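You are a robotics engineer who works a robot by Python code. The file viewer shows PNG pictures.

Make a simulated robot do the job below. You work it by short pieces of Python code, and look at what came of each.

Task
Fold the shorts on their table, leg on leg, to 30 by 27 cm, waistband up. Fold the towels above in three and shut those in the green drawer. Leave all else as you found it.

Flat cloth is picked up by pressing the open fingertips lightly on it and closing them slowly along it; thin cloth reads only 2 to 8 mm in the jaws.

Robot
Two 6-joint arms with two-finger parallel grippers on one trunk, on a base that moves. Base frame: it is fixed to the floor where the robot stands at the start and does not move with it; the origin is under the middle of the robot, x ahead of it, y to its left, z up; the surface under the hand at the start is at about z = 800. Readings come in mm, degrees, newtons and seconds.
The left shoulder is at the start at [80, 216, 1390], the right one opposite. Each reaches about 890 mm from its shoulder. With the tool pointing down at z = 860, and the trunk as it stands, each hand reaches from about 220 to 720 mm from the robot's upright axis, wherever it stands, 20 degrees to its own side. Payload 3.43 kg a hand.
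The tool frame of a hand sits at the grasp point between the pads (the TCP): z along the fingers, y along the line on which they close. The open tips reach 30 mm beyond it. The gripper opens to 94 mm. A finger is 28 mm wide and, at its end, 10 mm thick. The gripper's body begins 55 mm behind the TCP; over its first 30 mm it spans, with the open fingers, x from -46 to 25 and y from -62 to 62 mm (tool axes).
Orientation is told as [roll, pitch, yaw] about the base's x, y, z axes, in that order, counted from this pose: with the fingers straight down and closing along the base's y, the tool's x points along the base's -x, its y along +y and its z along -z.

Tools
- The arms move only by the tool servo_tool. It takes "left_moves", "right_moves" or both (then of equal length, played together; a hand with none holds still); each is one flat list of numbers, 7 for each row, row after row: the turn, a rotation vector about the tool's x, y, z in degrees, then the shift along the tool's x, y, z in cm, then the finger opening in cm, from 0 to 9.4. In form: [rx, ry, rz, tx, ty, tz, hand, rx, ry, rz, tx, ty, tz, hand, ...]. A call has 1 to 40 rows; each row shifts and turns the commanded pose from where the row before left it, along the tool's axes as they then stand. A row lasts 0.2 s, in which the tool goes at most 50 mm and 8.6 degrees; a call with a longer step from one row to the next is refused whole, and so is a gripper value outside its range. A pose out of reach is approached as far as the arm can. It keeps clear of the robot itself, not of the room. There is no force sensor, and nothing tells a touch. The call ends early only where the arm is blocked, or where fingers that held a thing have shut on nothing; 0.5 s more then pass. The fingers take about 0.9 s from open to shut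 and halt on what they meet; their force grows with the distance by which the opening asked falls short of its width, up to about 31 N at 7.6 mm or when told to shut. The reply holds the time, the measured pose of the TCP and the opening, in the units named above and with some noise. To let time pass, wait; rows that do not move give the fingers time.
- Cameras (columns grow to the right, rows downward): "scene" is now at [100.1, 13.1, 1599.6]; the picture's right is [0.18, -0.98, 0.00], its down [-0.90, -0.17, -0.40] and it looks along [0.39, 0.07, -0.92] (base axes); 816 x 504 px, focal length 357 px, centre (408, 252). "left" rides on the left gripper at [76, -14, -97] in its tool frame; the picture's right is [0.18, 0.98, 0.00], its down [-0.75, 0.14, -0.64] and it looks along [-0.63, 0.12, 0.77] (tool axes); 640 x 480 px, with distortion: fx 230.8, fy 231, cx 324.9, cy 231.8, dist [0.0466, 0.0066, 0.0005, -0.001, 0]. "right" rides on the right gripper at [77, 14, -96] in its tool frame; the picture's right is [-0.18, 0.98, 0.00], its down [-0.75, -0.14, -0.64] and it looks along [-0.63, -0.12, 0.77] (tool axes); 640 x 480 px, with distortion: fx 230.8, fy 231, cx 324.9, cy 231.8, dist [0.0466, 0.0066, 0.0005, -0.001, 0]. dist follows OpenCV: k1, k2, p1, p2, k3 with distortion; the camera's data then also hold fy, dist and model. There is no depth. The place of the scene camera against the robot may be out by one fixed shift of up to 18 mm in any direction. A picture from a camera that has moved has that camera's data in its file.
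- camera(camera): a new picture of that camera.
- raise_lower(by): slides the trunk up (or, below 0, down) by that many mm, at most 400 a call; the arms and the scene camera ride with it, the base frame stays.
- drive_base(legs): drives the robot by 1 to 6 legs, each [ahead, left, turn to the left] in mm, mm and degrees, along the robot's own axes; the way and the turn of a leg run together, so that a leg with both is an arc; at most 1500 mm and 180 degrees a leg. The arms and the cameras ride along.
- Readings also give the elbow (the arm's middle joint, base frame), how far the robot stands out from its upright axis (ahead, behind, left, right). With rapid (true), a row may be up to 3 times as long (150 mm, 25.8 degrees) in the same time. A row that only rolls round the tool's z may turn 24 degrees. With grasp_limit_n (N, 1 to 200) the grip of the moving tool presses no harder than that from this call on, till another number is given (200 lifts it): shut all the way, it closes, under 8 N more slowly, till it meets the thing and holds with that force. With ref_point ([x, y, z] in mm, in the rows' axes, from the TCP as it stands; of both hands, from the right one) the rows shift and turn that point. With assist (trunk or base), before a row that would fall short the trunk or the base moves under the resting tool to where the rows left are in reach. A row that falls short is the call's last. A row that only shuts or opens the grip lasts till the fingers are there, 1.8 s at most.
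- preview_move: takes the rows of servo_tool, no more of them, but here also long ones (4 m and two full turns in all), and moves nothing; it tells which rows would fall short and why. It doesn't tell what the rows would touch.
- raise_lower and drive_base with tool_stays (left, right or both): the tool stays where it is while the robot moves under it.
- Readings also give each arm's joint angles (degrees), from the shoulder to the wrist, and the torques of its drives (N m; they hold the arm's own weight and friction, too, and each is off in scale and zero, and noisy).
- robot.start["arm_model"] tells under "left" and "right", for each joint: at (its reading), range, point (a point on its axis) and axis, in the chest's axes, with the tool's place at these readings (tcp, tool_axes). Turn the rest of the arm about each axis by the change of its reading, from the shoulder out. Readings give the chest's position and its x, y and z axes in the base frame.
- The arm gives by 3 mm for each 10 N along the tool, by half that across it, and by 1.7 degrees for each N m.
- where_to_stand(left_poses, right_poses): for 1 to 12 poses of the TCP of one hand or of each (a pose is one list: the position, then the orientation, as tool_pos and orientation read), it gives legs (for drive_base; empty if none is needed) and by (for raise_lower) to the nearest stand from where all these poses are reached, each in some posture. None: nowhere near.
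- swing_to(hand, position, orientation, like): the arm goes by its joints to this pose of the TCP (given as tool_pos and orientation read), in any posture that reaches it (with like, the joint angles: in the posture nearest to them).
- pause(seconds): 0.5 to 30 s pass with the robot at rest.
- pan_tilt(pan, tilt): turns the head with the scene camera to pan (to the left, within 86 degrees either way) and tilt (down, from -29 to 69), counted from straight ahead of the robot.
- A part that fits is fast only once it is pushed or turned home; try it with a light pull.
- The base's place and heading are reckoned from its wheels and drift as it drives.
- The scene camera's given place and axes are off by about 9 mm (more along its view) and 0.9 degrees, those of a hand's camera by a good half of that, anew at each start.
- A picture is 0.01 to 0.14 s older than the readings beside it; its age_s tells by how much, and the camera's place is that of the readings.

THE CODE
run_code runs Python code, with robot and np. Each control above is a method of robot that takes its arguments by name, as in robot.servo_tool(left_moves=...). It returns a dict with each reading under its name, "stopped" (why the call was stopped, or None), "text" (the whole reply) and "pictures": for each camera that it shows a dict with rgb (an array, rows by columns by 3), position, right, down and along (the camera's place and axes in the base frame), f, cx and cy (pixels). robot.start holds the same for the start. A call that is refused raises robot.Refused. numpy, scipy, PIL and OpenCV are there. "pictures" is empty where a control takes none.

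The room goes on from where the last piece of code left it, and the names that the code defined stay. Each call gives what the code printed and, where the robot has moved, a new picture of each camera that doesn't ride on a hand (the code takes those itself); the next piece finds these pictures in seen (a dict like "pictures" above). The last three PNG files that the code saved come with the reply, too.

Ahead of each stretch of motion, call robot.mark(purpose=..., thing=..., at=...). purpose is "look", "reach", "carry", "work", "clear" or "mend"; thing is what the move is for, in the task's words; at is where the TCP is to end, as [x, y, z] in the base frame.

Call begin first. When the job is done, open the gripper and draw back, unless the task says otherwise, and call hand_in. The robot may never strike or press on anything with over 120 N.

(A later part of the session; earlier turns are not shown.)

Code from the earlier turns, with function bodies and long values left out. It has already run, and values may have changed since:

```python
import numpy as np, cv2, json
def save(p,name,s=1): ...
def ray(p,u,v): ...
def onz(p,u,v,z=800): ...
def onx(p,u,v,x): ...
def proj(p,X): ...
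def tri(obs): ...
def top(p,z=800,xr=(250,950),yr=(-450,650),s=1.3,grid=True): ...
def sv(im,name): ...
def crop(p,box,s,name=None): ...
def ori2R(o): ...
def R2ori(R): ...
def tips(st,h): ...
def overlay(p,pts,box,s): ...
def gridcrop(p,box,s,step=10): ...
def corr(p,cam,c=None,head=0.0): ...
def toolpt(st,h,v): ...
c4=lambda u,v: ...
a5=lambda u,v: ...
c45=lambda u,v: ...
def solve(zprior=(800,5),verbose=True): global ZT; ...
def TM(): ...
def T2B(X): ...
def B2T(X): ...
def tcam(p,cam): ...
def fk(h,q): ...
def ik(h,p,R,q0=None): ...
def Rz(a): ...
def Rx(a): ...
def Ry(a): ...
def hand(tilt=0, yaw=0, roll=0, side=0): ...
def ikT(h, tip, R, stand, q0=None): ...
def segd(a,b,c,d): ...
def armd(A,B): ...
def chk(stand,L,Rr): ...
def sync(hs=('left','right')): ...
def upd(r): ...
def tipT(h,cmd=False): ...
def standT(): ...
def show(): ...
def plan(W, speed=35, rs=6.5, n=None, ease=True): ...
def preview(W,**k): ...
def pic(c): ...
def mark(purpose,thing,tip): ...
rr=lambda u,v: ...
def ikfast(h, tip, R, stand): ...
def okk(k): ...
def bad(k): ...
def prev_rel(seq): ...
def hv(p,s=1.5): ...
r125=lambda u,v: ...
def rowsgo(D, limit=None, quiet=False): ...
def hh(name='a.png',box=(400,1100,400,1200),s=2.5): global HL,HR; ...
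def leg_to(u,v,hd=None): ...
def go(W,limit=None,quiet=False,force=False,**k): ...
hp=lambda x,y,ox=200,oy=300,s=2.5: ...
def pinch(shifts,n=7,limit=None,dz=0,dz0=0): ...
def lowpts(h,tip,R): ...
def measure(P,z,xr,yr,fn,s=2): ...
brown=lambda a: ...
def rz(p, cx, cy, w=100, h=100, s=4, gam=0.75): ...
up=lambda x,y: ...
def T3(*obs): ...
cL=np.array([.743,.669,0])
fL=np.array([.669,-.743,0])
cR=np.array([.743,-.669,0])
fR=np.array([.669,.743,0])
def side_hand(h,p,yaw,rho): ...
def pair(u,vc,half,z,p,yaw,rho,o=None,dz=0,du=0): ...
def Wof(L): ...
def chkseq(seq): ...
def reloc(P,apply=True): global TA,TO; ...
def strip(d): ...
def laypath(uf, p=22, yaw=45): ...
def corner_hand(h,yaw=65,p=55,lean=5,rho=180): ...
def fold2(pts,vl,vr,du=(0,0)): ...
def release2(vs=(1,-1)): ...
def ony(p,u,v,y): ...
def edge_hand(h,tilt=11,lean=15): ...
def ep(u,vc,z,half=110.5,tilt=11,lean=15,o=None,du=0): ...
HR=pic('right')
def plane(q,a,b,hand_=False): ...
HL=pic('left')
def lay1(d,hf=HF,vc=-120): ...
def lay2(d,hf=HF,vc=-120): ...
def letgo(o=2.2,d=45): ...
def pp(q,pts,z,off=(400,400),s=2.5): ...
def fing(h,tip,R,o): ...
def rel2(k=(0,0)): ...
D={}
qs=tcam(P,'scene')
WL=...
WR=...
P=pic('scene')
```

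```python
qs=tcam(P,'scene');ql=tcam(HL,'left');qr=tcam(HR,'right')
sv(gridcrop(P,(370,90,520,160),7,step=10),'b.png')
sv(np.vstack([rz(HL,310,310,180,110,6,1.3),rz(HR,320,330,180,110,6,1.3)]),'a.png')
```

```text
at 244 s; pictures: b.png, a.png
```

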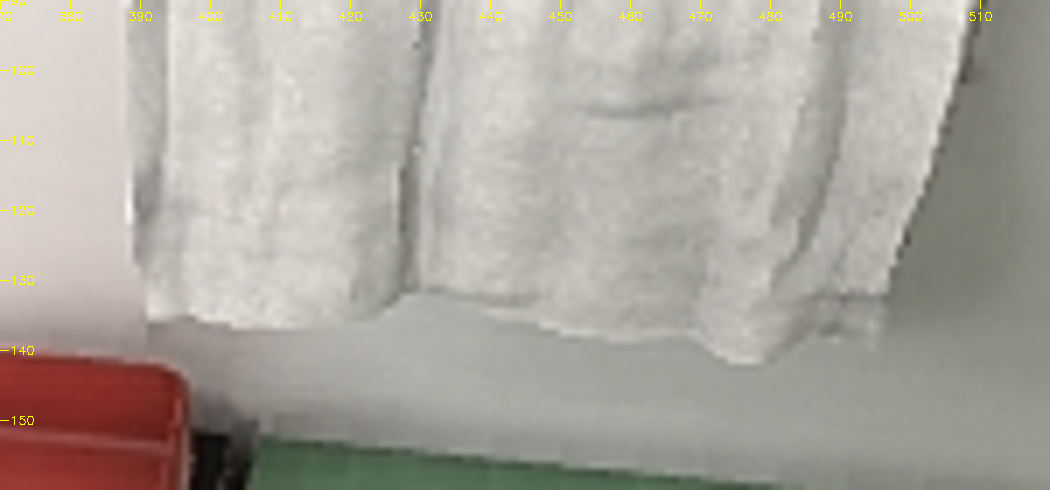

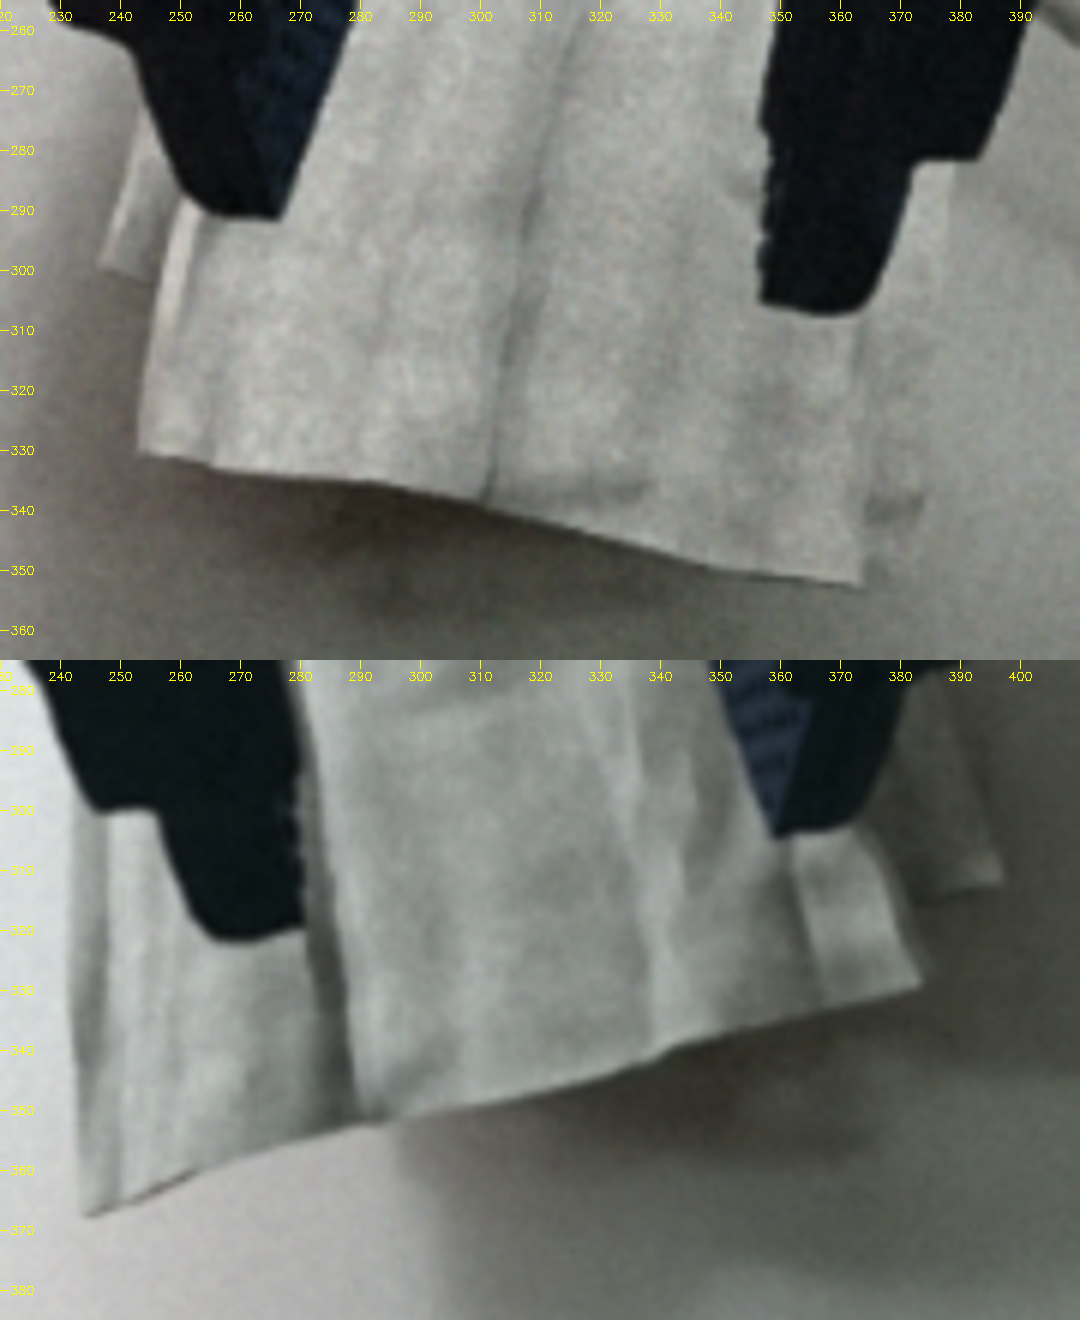

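```python
A=T3((qs,391,136),(ql,243,330.5),(qr,243.5,368))
B=T3((qs,495,140),(qr,384,329.5))
print('back right',onx(qr,*up(397,312),548).round(),onx(qr,*up(397,312),535).round(),'back left',onx(ql,*up(236,299),548).round())
print('bulge',T3((qs,477,142),(ql,364,352.5)))
print([onz(qs,x,y,B[2]).round() for x,y in[(495,140),(486,138),(477,142),(468,138)]],[onz(qs,x,y,A[2]).round() for x,y in[(391,136),(397,135),(410,137),(423,135),(428,131)]])
print(proj(ql,B), up(*proj(ql,B)[0]))
```

```text
[506.2 474.8 934.7] [[-0.2, -0.7], [-0.7, -1.7], [0.4, -0.0]]
[515.5 230.3 941.7] [[-0.3, 0.2], [-0.5, 0.5]]
back right [548. 224. 958.] [535. 219. 957.] back left [548. 473. 969.]
[503.2 271.3 942.9] [[-0.1, -0.3], [-0.3, -0.4]]
bulge [503.15218658 271.28771603 942.94851619]
[array([516., 230., 942.]), array([520., 251., 942.]), array([504., 271., 942.]), array([514., 292., 942.])] [array([504., 474., 935.]), array([509., 460., 935.]), array([507., 429., 935.]), array([518., 399., 935.]), array([533., 389., 935.])]
[[268.06334733 123.61292407]] (np.float64(371.93665266610896), np.float64(356.38707592944195))
at 244 s; pictures: none, as the robot has not moved
```

```python
RL=side_hand('left',15,48,0);RR_=side_hand('right',15,48,0)
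tL=A+[10,-22,9];tR=B+[8,22,9]
mark('reach','white towel',tL)
go({'left':[(tL-58*RL[:,2],RL,4.6),(tL,RL,4.6)],'right':[(tR-58*RR_[:,2],RR_,4.0),(tR,RR_,4.0)]},speed=26)
hh('a.png',box=(400,1000,400,1200),s=2.5)
P=pic('scene');sv(gridcrop(P,(340,90,560,190),5,step=10),'b.png')
```

```text
left tip [516.2 452.4 943.6] d [-0.1 -0.4 -0.1] dang 0.2 open 45.3 q [8.8, 36.0, 0.0, 56.4, 70.9, -58.4, -77.9] tq [0.29, 16.07, -0.15, 7.0, 1.08, 0.19, 0.04]
right tip [524.1 252.4 950.8] d [0.6 0.1 0.1] dang 0.1 open 41.5 q [2.0, 36.9, 0.0, 56.2, 68.6, -52.8, -74.3] tq [0.82, 20.9, -1.4, 6.68, 0.93, 0.34, 0.16]
stand [-2.7180e+02  3.2440e+02 -4.0000e-01  1.2998e+03] out [820.0, 380.0, 360.0, 360.0] t 246.3
at 246 s; pictures: scene, a.png, b.png
```

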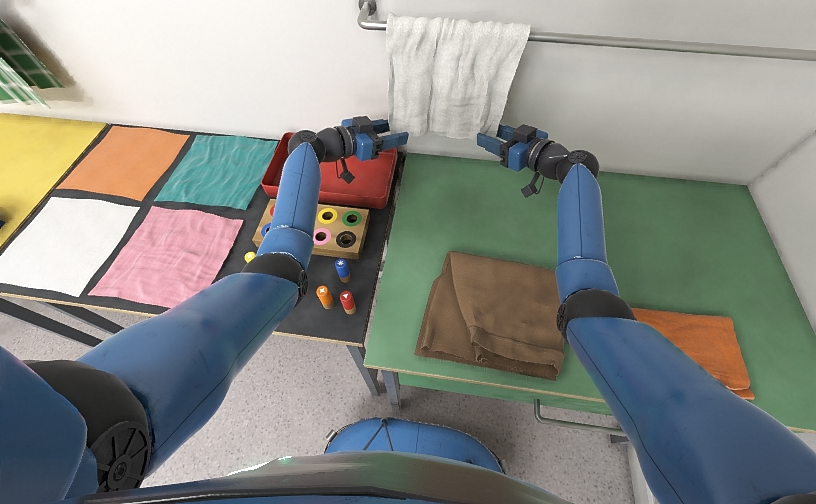

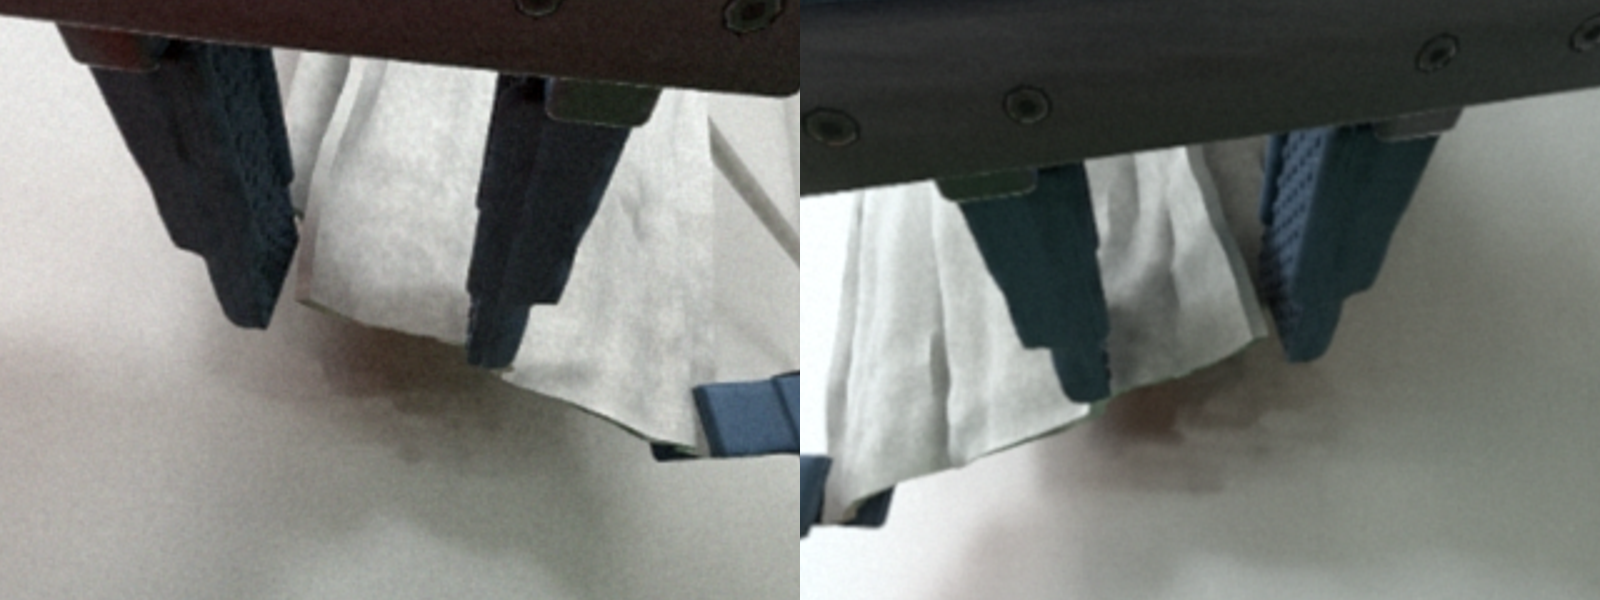

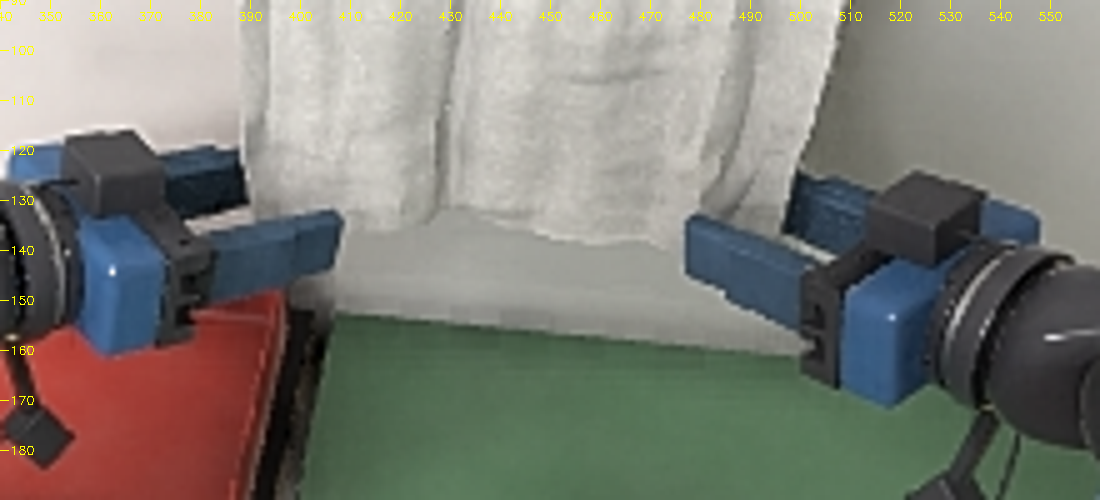

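```python
qs=tcam(P,'scene');ql=tcam(HL,'left');qr=tcam(HR,'right')
for X in([548,224,958],[535,219,957],[560,228,958]): print(X,proj(qs,X).round(1),np.round(up(*proj(qr,X)[0]),1))
sv(rz(HR,335,260,110,110,9,0.6),'a.png');sv(gridcrop(P,(470,95,540,155),14,step=10),'b.png')
for h,q,pts,z in(('left',ql,[(298,300),(380,330),(460,345)],A[2]),('right',qr,[(468,336),(400,368),(320,398)],B[2])):
    t,R=tipT(h)
    for x,y in pts:
        X=onz(q,*up((x+400)/2.5,(y+400)/2.5),z);print(h,X.round(),(R.T@(X-t)).round())
```

```text
[548, 224, 958] [[499.1 125.4]] [371.3 268.4]
[535, 219, 957] [[501.1 129.7]] [367.1 264.2]
[560, 228, 958] [[497.5 121.9]] [375.7 272.6]
left [512. 477. 935.] [ 14.  13. -18.]
left [509. 456. 935.] [10. -3. -4.]
left [497. 442. 935.] [ 10. -21.  -3.]
right [523. 229. 942.] [ 13. -15. -15.]
right [528. 255. 942.] [ 8. -1.  7.]
right [527. 286. 942.] [ 2. 20. 28.]
at 246 s; pictures: a.png, b.png
```

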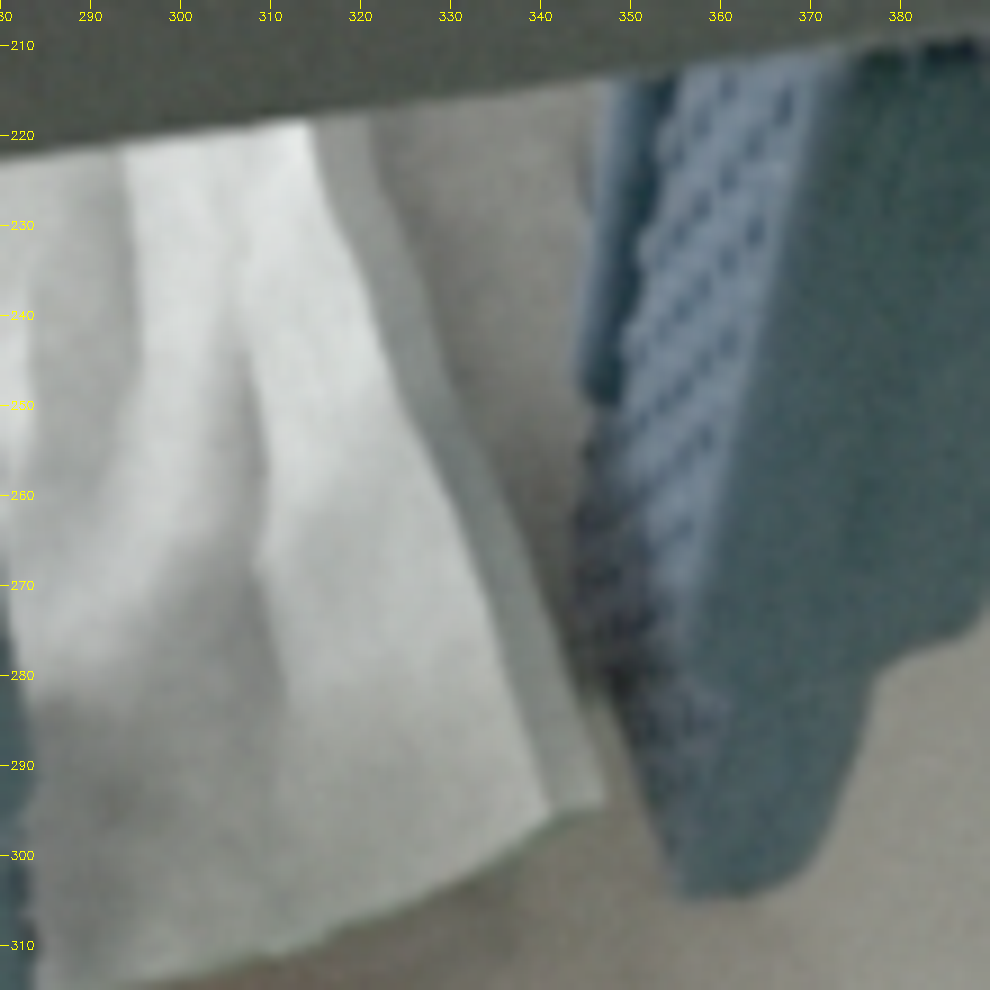

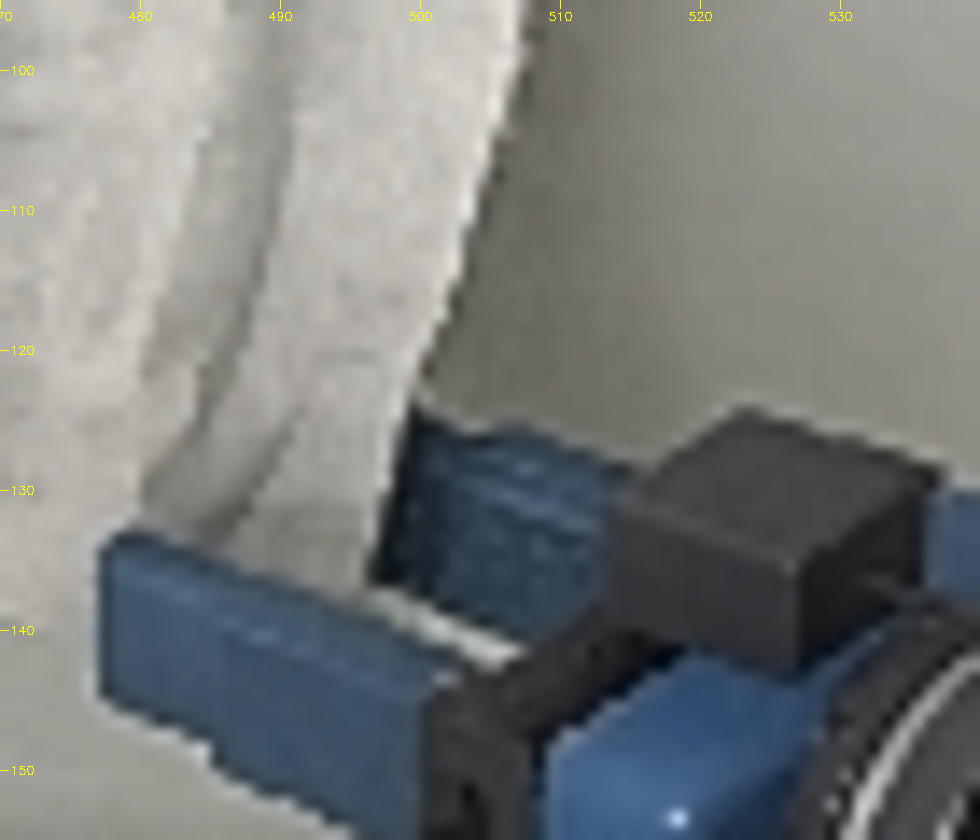

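```python
pinch({'left':-9*cL+10*fL,'right':-7*cR+11*fR},n=4)
hh('a.png',box=(400,1000,400,1200),s=2.5)
L=[pair(470,350,94,960,13,48,10,dz=-2),pair(385,345,103,1020,9,48,42),pair(322,338,106,1150,4,50,85),pair(325,330,108,1350,-5,48,135),pair(338,326,108,1540,-15,46,158),pair(338,324,108,1612,-18,45,165)]
preview(Wof(L))
```

```text
left tip [516.5 439.2 943.6] d [ 0.3 -0.1 -0. ] dang 0.2 open 5.9 q [7.5, 35.7, 0.0, 56.9, 70.4, -57.3, -77.1] tq [0.32, 16.24, -0.2, 7.06, 1.05, 0.19, 0.03]
right tip [526.2 266.  951. ] d [0.5 0.9 0.3] dang 0.1 open 7.1 q [0.6, 37.3, 0.0, 55.3, 68.4, -51.5, -74.0] tq [0.86, 20.29, -1.32, 6.95, 0.93, 0.38, 0.16]
stand [-2.7180e+02  3.2440e+02 -4.0000e-01  1.2998e+03] out [810.0, 380.0, 350.0, 360.0] t 248.0
31 rows: every row is in reach
at 248 s; pictures: scene, a.png
```

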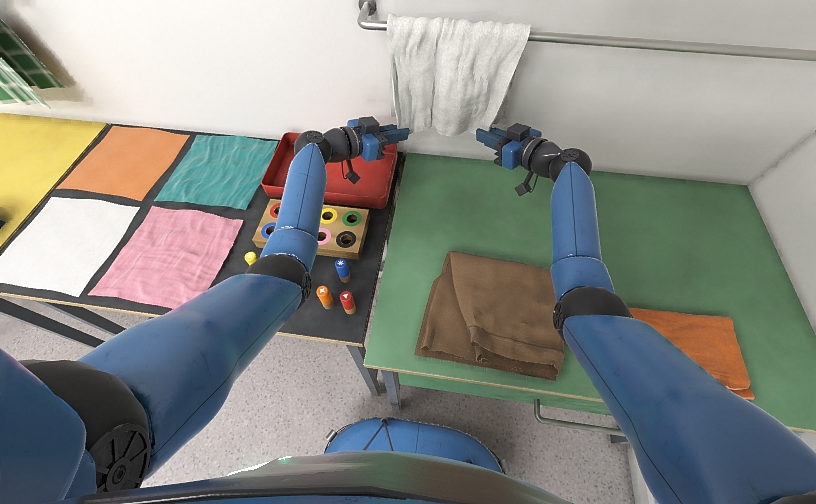

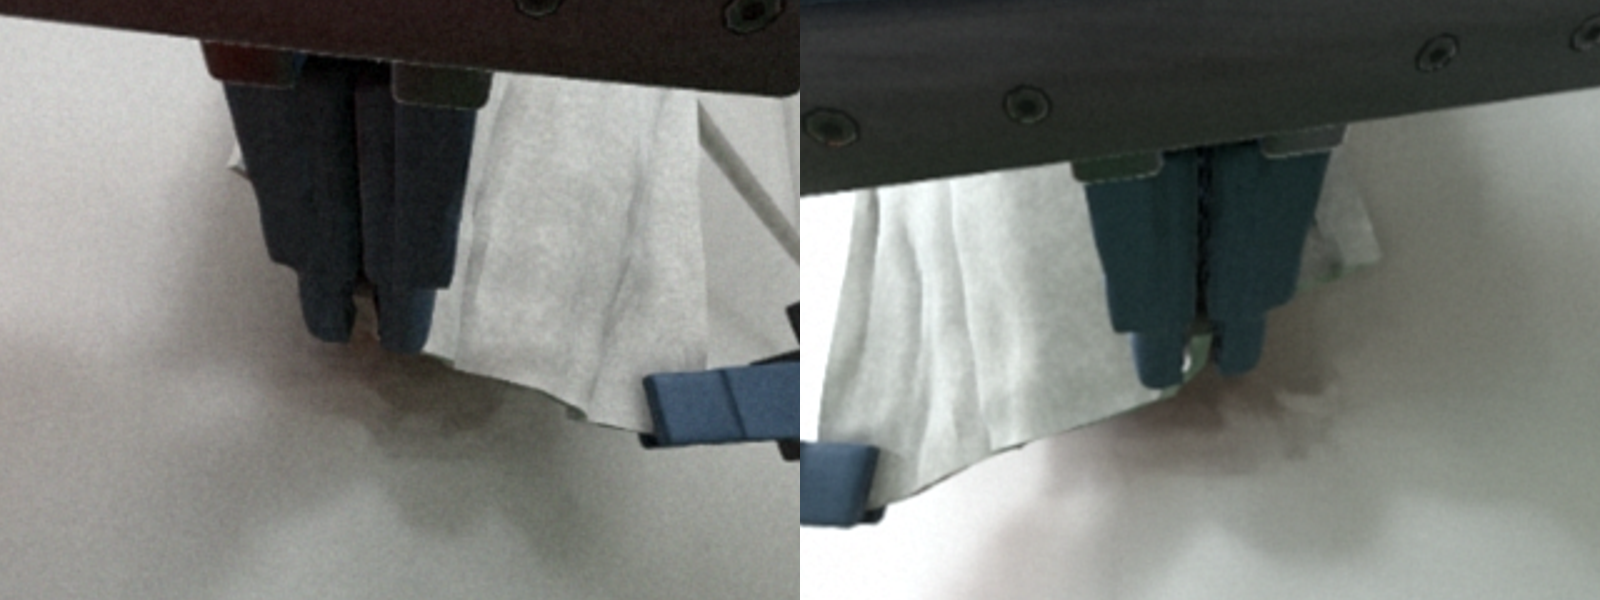

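```python
mark('carry','white towel',(338,432,1612))
go(Wof(L),speed=32,rs=7.5)
P=pic('scene');hh('a.png',box=(0,1600,0,1200),s=1.5)
```

```text
left tip [ 337.5  431.4 1611.8] d [-0.5 -0.6 -0.2] dang 0.3 open 2.8 q [8.2, 71.6, 0.0, 111.8, 52.0, -74.2, 167.7] tq [0.1, 15.85, 0.04, 0.66, 0.04, 1.23, -0.01]
right tip [ 338.7  217.6 1613.2] d [0.7 1.6 1.2] dang 0.1 open 6.5 q [6.9, 71.8, 0.0, 111.0, 51.6, -73.7, 167.3] tq [1.31, 20.08, -1.26, 0.29, 0.04, 1.33, 0.2]
stand [-2.7180e+02  3.2440e+02 -4.0000e-01  1.2998e+03] out [620.0, 380.0, 350.0, 360.0] t 254.4
at 255 s; pictures: scene, a.png
```

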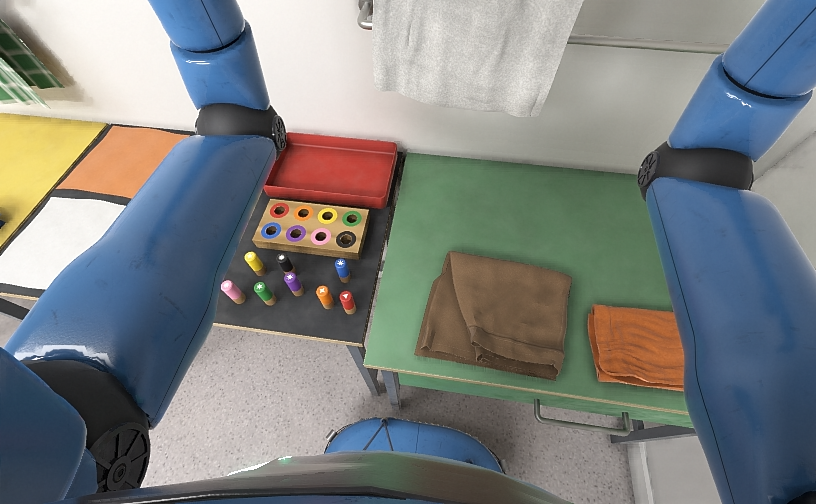

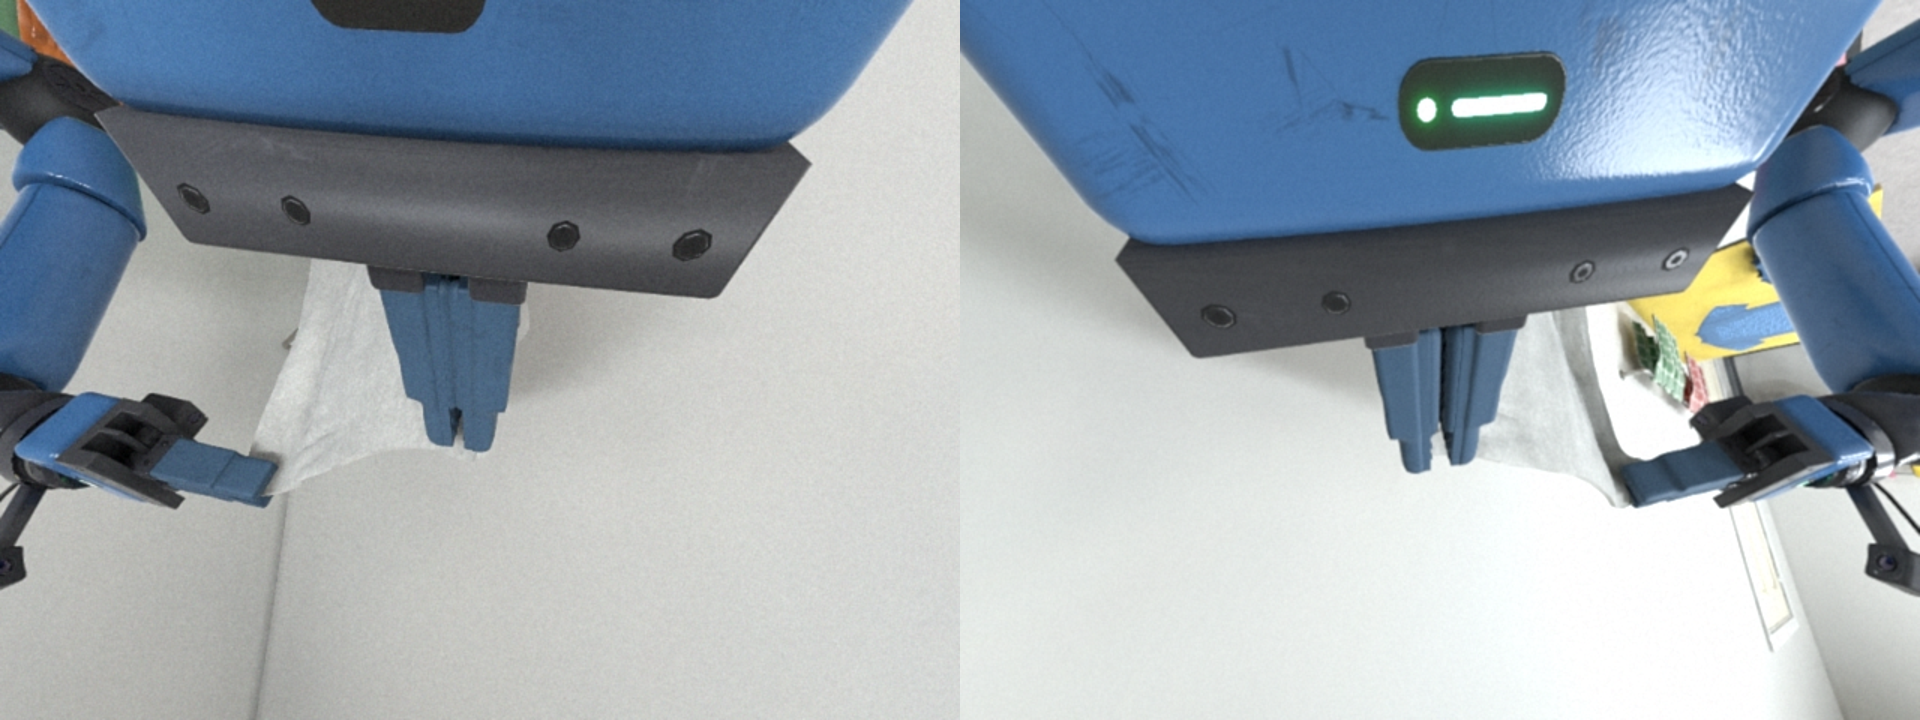

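```python
HF=107.5
mark('carry','white towel',(430,-10,1380))
go(Wof([pair(365,316,HF,1520,-11,43,167),pair(415,302,HF,1385,0,40,170)]),speed=32)
upd(robot.drive_base(legs=[leg_to(-267,-96,0.3)]));sync()
P=pic('scene');reloc(P);show()
qs=tcam(P,'scene');sv(top(qs,z=812,xr=(-80,620),yr=(-460,460),s=1.2),'b.png')
```

```text
left tip [ 414.7  408.6 1384.6] d [-0.3 -0.9 -0.4] dang 0.2 open 2.8 q [3.2, 49.3, 0.0, 113.9, 43.9, -77.7, 158.4] tq [1.24, 15.89, 0.09, 3.07, 0.25, 1.3, 0.04]
right tip [ 415.7  195.3 1385.2] d [0.7 0.8 0.2] dang 0.3 open 6.5 q [7.9, 49.8, 0.0, 112.3, 49.3, -78.2, 156.5] tq [1.16, 20.19, -1.44, 3.17, 0.31, 1.33, 0.19]
stand [-2.7170e+02  3.2450e+02 -4.0000e-01  1.2998e+03] out [700.0, 380.0, 350.0, 360.0] t 258.1
front n 68 du 1.1 dang -0.21 side n 71 dv -10.6 [-11.2  -4. ]
left tip [4.2170e+02 1.0000e-01 1.3844e+03] d [0. 0. 0.] dang 0.0 open 2.8 q [3.3, 49.3, 0.0, 113.9, 44.2, -77.7, 158.3] tq [0.84, 15.82, -0.1, 3.45, 0.21, 1.23, 0.07]
right tip [ 425.3 -213.7 1385.1] d [0. 0. 0.] dang 0.0 open 6.5 q [7.9, 49.9, 0.0, 112.4, 49.4, -78.2, 156.5] tq [1.14, 19.64, -1.3, 2.79, 0.41, 1.36, 0.11]
stand [-2.6450e+02 -9.3200e+01  3.0000e-01  1.2998e+03] out [700.0, 380.0, 370.0, 360.0] t 261.4
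at 262 s; pictures: scene, b.png
```

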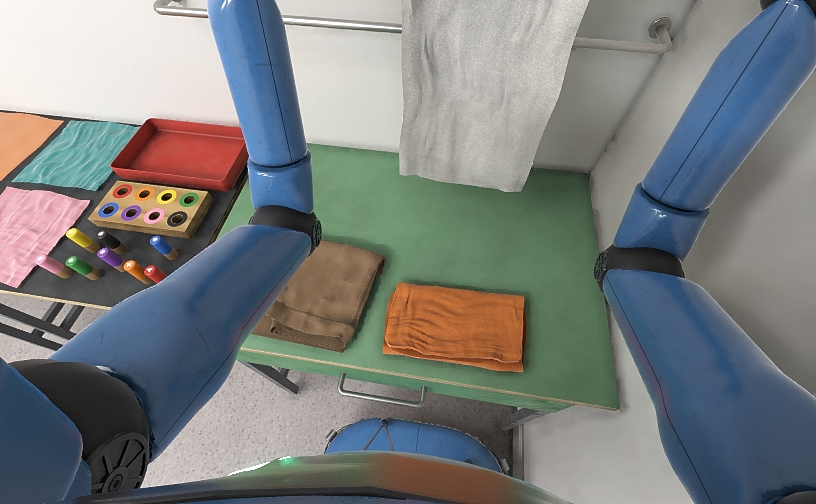

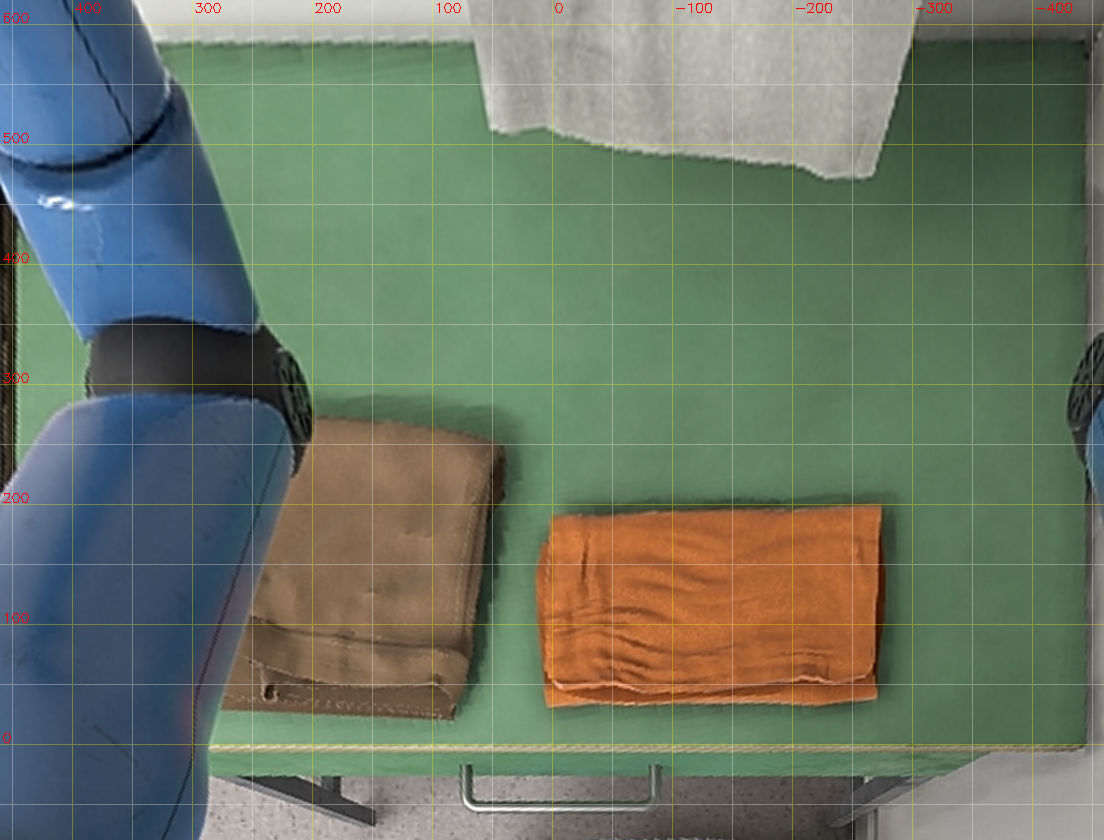

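```python
P=pic('scene');qs=tcam(P,'scene')
sv(gridcrop(P,(380,120,560,220),6,step=10),'a.png')
print([onx(qs,x,y,423).round() for x,y in[(400,175),(460,184),(521,191)]],[onz(qs,x,y,918).round() for x,y in[(400,175),(460,184),(521,191)]])
d=163
L1=lay1(d,HF,-118)
L2=[pair(18+d,-120,HF,966,31,46,180),pair(26+d,-120,HF,934,32,48,186),pair(95+d,-120,HF,896,38,57,210),pair(158+d,-120,HF,843,45,68,230),pair(165+d,-120,HF,829,48,70,232)]
preview(Wof(L1+L2))
st=standT();st2=(st[0],st[1],st[2],1200)
chkseq([(st,p) for p in L1+L2])
print('low trunk')
for yw in(57,50):
    seq=[{'left':((530,-25,811),corner_hand('left',yw)),'right':((530,-225,811),corner_hand('right',yw))}]
    seq+=[{h:((u,v,z),Ry(-ph)@corner_hand(h,y2)) for h,v in(('left',-25),('right',-225))} for u,z,ph,y2 in[(480,860,8,58),(410,905,20,65),(330,888,32,65),(283,852,38,65),(247,833,39,65),(205,839,39,65),(205,867,39,65)]]
    chkseq([(st2,p) for p in seq]);prev_rel([(st2,p) for p in seq])
```

```text
[array([423.,  32., 899.]), array([ 423., -109.,  892.]), array([ 423., -249.,  892.])] [array([405.,  29., 918.]), array([ 399., -108.,  918.]), array([ 399., -242.,  918.])]
27 rows: every row is in reach
l [2, 47, 93, 48, -63, 143] e0 el[103, 133, 1078] wr[335, 140, 1298] | r [8, 47, 93, 54, -66, 141] e0 el[104, -346, 1080] wr[335, -376, 1298]
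l [2, 38, 100, 49, -63, 144] e0 el[68, 132, 1039] wr[308, 140, 1250] | r [8, 39, 99, 54, -66, 141] e0 el[69, -343, 1040] wr[308, -376, 1250]
l [3, 15, 122, 47, -69, 147] e0 el[-56, 129, 960] wr[188, 141, 1166] | r [11, 16, 121, 54, -73, 144] e0 el[-53, -333, 961] wr[188, -377, 1166]
l [4, -2, 130, 48, -70, 142] e0 el[-159, 125, 937] wr[113, 144, 1105] | r [14, -1, 129, 56, -76, 138] e0 el[-152, -316, 937] wr[113, -380, 1105]
l [3, -12, 135, 43, -76, 140] e0 el[-224, 121, 938] wr[61, 136, 1080] | r [15, -11, 134, 50, -83, 133] e0 el[-215, -300, 937] wr[61, -372, 1080]
l [2, -15, 139, 41, -79, 141] e0 el[-243, 120, 940] wr[41, 132, 1087] | r [16, -14, 138, 49, -87, 133] e0 el[-232, -295, 939] wr[41, -372, 1087]
l [3, -15, 133, 42, -77, 142] e0 el[-241, 120, 940] wr[56, 136, 1059] | r [16, -13, 132, 50, -86, 134] e0 el[-230, -296, 939] wr[56, -376, 1059]
l [3, 1, 115, 43, -85, 158] e0 el[-145, 125, 938] wr[157, 143, 1041] | r [13, 1, 114, 47, -91, 152] e0 el[-139, -318, 939] wr[157, -383, 1041]
l [2, 15, 91, 42, -88, 165] e0 el[-57, 128, 959] wr[259, 142, 1009] | r [10, 15, 90, 44, -92, 160] e0 el[-53, -330, 961] wr[259, -382, 1009]
l [1, 17, 86, 39, -88, 165] e0 el[-43, 127, 965] wr[274, 135, 1004] | r [9, 18, 86, 41, -92, 160] e0 el[-40, -329, 966] wr[274, -375, 1004]
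low trunk
l [-3, 67, 12, 34, -65, 116] e1 el[163, 109, 1095] wr[469, 97, 1003] | r [4, 67, 12, 35, -69, 111] e0 el[164, -329, 1095] wr[470, -347, 1003]
l [-3, 43, 69, 31, -86, 129] e0 el[88, 111, 960] wr[397, 98, 1042] | r [4, 43, 69, 33, -89, 124] e0 el[89, -327, 959] wr[397, -348, 1042]
l [-2, 31, 97, 32, -93, 125] e0 el[31, 115, 907] wr[305, 104, 1071] | r [6, 31, 97, 36, -97, 120] e0 el[32, -329, 907] wr[305, -354, 1071]
l [-3, 12, 118, 32, -85, 120] e0 el[-74, 117, 853] wr[193, 104, 1029] | r [7, 12, 118, 38, -89, 114] e0 el[-73, -322, 853] wr[193, -354, 1028]
l [-4, -1, 124, 32, -74, 113] e0 el[-155, 121, 837] wr[132, 104, 977] | r [9, -1, 123, 40, -80, 105] e0 el[-152, -313, 837] wr[132, -354, 977]
l [-4, -8, 127, 33, -69, 110] e0 el[-202, 124, 836] wr[94, 104, 956] | r [10, -8, 127, 42, -76, 101] e0 el[-199, -306, 836] wr[94, -354, 956]
l [-5, -15, 134, 32, -69, 111] e0 el[-243, 127, 841] wr[52, 104, 962] | r [11, -15, 134, 43, -78, 100] e0 el[-238, -298, 840] wr[52, -354, 962]
l [-5, -13, 138, 31, -74, 114] e0 el[-229, 126, 839] wr[52, 104, 990] | r [11, -12, 137, 42, -82, 104] e0 el[-225, -301, 838] wr[52, -354, 990]
every row is in reach
l [-3, 57, 34, 30, -71, 130] e0 el[139, 106, 1035] wr[456, 89, 1003] | r [3, 56, 35, 31, -75, 125] e0 el[138, -324, 1030] wr[456, -339, 1003]
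l [-3, 43, 69, 31, -86, 129] e0 el[88, 111, 960] wr[397, 98, 1042] | r [4, 43, 69, 33, -89, 124] e0 el[89, -327, 959] wr[397, -348, 1042]
l [-2, 31, 97, 32, -93, 125] e0 el[31, 115, 907] wr[305, 104, 1071] | r [6, 31, 97, 36, -97, 120] e0 el[32, -329, 907] wr[305, -354, 1071]
l [-3, 12, 118, 32, -85, 120] e0 el[-74, 117, 853] wr[193, 104, 1029] | r [7, 12, 118, 38, -89, 114] e0 el[-73, -322, 853] wr[193, -354, 1028]
l [-4, -1, 124, 32, -74, 113] e0 el[-155, 121, 837] wr[132, 104, 977] | r [9, -1, 123, 40, -80, 105] e0 el[-152, -313, 837] wr[132, -354, 977]
l [-4, -8, 127, 33, -69, 110] e0 el[-202, 124, 836] wr[94, 104, 956] | r [10, -8, 127, 42, -76, 101] e0 el[-199, -306, 836] wr[94, -354, 956]
l [-5, -15, 134, 32, -69, 111] e0 el[-243, 127, 841] wr[52, 104, 962] | r [11, -15, 134, 43, -78, 100] e0 el[-238, -298, 840] wr[52, -354, 962]
l [-5, -13, 138, 31, -74, 114] e0 el[-229, 126, 839] wr[52, 104, 990] | r [11, -12, 137, 42, -82, 104] e0 el[-225, -301, 838] wr[52, -354, 990]
every row is in reach
at 266 s; pictures: scene, a.png
```

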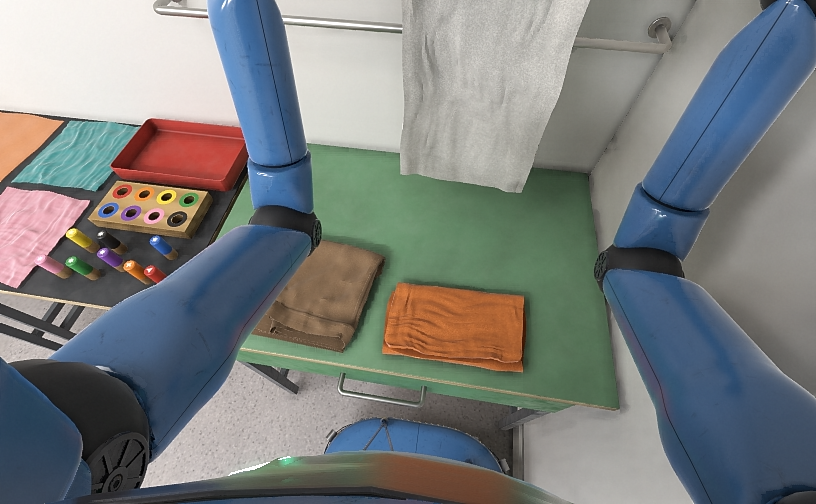

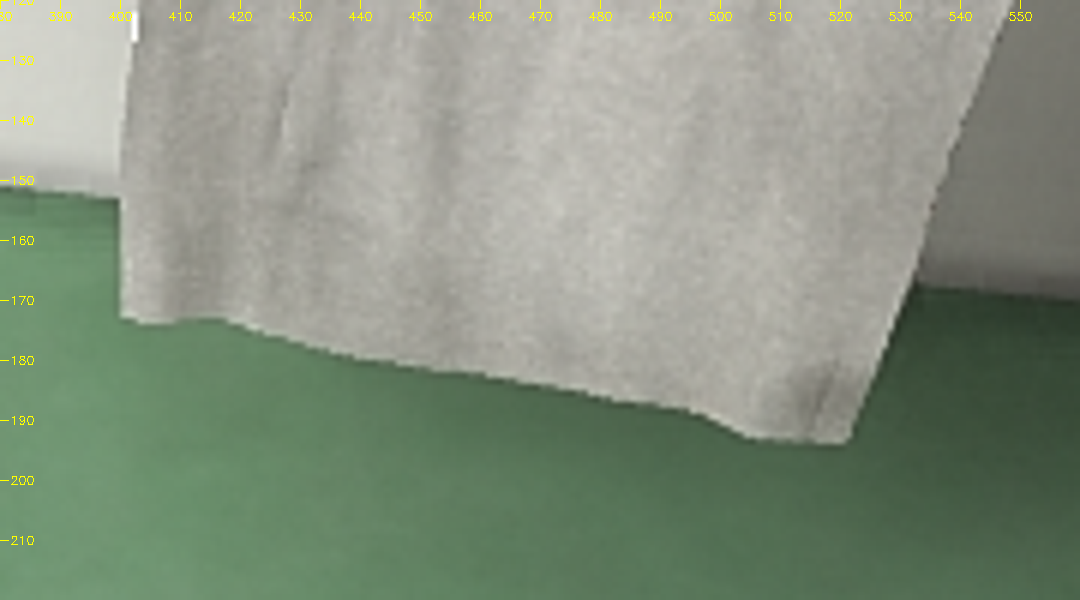

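```python
mark('work','white towel',(208,-10,970))
go(Wof([pair(512,-118,HF,1296,2,40,172),pair(486,-118,HF,1245,3,40,174),pair(452,-118,HF,1210,5,40,175)]),speed=24)
P=pic('scene');sv(gridcrop(P,(380,100,560,220),6,step=10),'a.png')
```

```text
left tip [ 452.    -9.1 1210.3] d [0.  1.4 0.3] dang 0.3 open 2.8 q [1.8, 32.2, 0.0, 107.3, 47.3, -65.4, 146.4] tq [0.75, 13.91, 0.15, 5.73, 0.67, 1.1, -0.01]
right tip [ 452.  -224.  1210.1] d [0.  1.5 0.1] dang 0.3 open 6.5 q [8.6, 32.3, 0.0, 107.0, 53.0, -68.1, 143.4] tq [1.82, 17.72, -1.35, 5.32, 0.67, 1.21, 0.12]
stand [-2.6460e+02 -9.3100e+01  3.0000e-01  1.2998e+03] out [730.0, 380.0, 370.0, 360.0] t 269.2
at 269 s; pictures: scene, a.png
```

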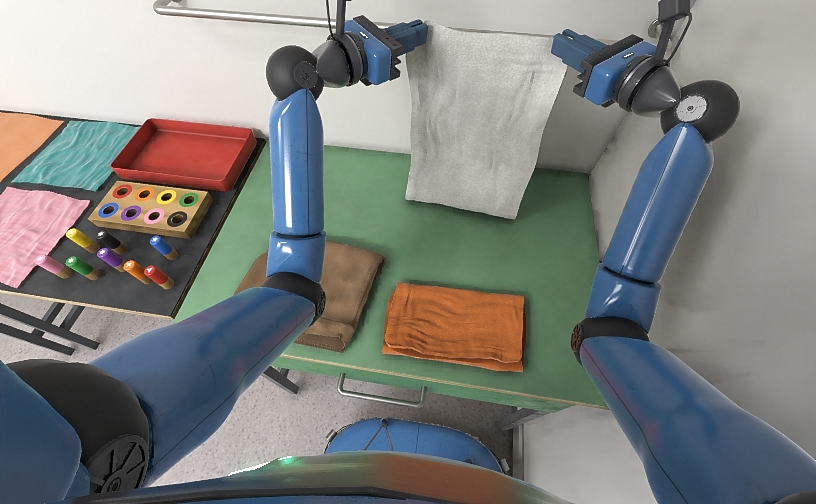

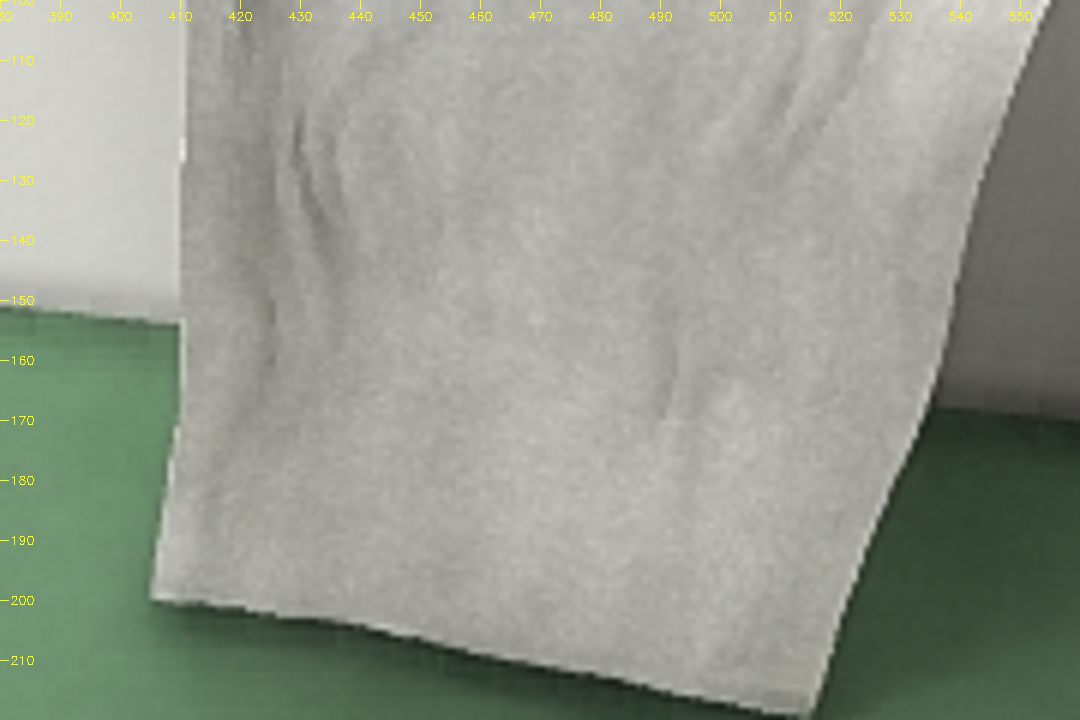

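```python
qs=tcam(P,'scene');print([onz(qs,x,y,z).round() for z in(803,840) for x,y in[(405,200),(460,209),(515,219)]])
HL=pic('left');HR=pic('right')
g=lambda im:(255*(im/255.)**1.2).astype(np.uint8)
sv(np.hstack([g(hv(HL,1.5)),g(hv(HR,1.5))]),'a.png')
ql=tcam(HL,'left');qr=tcam(HR,'right')
for X in([430,20,803],[530,20,803],[430,-255,803],[530,-255,803]): print(X,np.round(np.array(up(*proj(ql,X)[0]))*1.5),np.round(np.array(up(*proj(qr,X)[0]))*1.5+[960,0]))
```

```text
[array([428.,  22., 803.]), array([ 421., -120.,  803.]), array([ 411., -257.,  803.]), array([399.,  17., 840.]), array([ 391., -118.,  840.]), array([ 382., -248.,  840.])]
[430, 20, 803] [515. 110.] [1536.  259.]
[530, 20, 803] [559. 188.] [1490.  304.]
[430, -255, 803] [366. 252.] [1387.  124.]
[530, -255, 803] [413. 297.] [1344.  200.]
at 271 s; pictures: a.png
```

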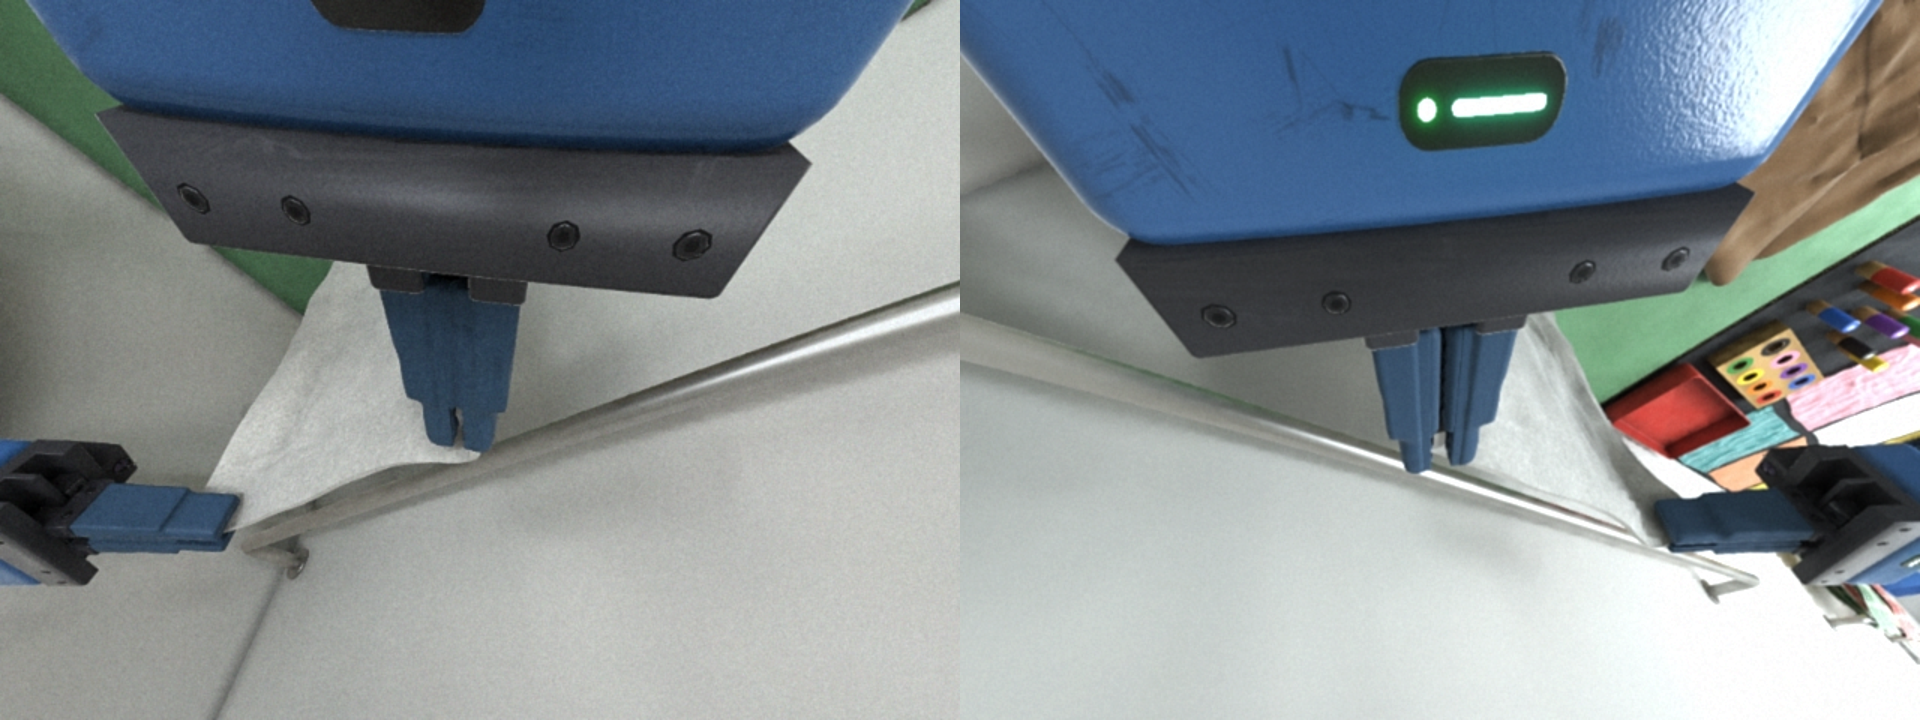

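```python
mark('mend','white towel',(514,-10,1318))
go(Wof([pair(478,-118,HF,1262,3,40,174),pair(514,-118,HF,1318,2,40,172)]),speed=22)
import time
pts=[]
for i in range(3):
    P=pic('scene');pts.append(gridcrop(P,(380,120,560,220),4,step=10));time.sleep(0.6)
sv(np.vstack(pts),'a.png')
```

```text
left tip [ 513.6   -9.2 1318.1] d [-0.4  1.3  0.1] dang 0.2 open 2.8 q [1.8, 49.8, 0.0, 93.3, 47.8, -65.4, 145.8] tq [0.77, 17.54, -0.07, 5.6, 0.53, 1.15, 0.07]
right tip [ 513.7 -223.6 1318.6] d [-0.3  1.9  0.6] dang 0.2 open 6.5 q [7.7, 50.1, 0.0, 93.1, 52.5, -68.0, 143.7] tq [1.3, 21.15, -1.34, 5.18, 0.58, 1.26, 0.11]
stand [-2.6460e+02 -9.3100e+01  3.0000e-01  1.2998e+03] out [790.0, 380.0, 370.0, 360.0] t 273.1
at 275 s; pictures: scene, a.png
```

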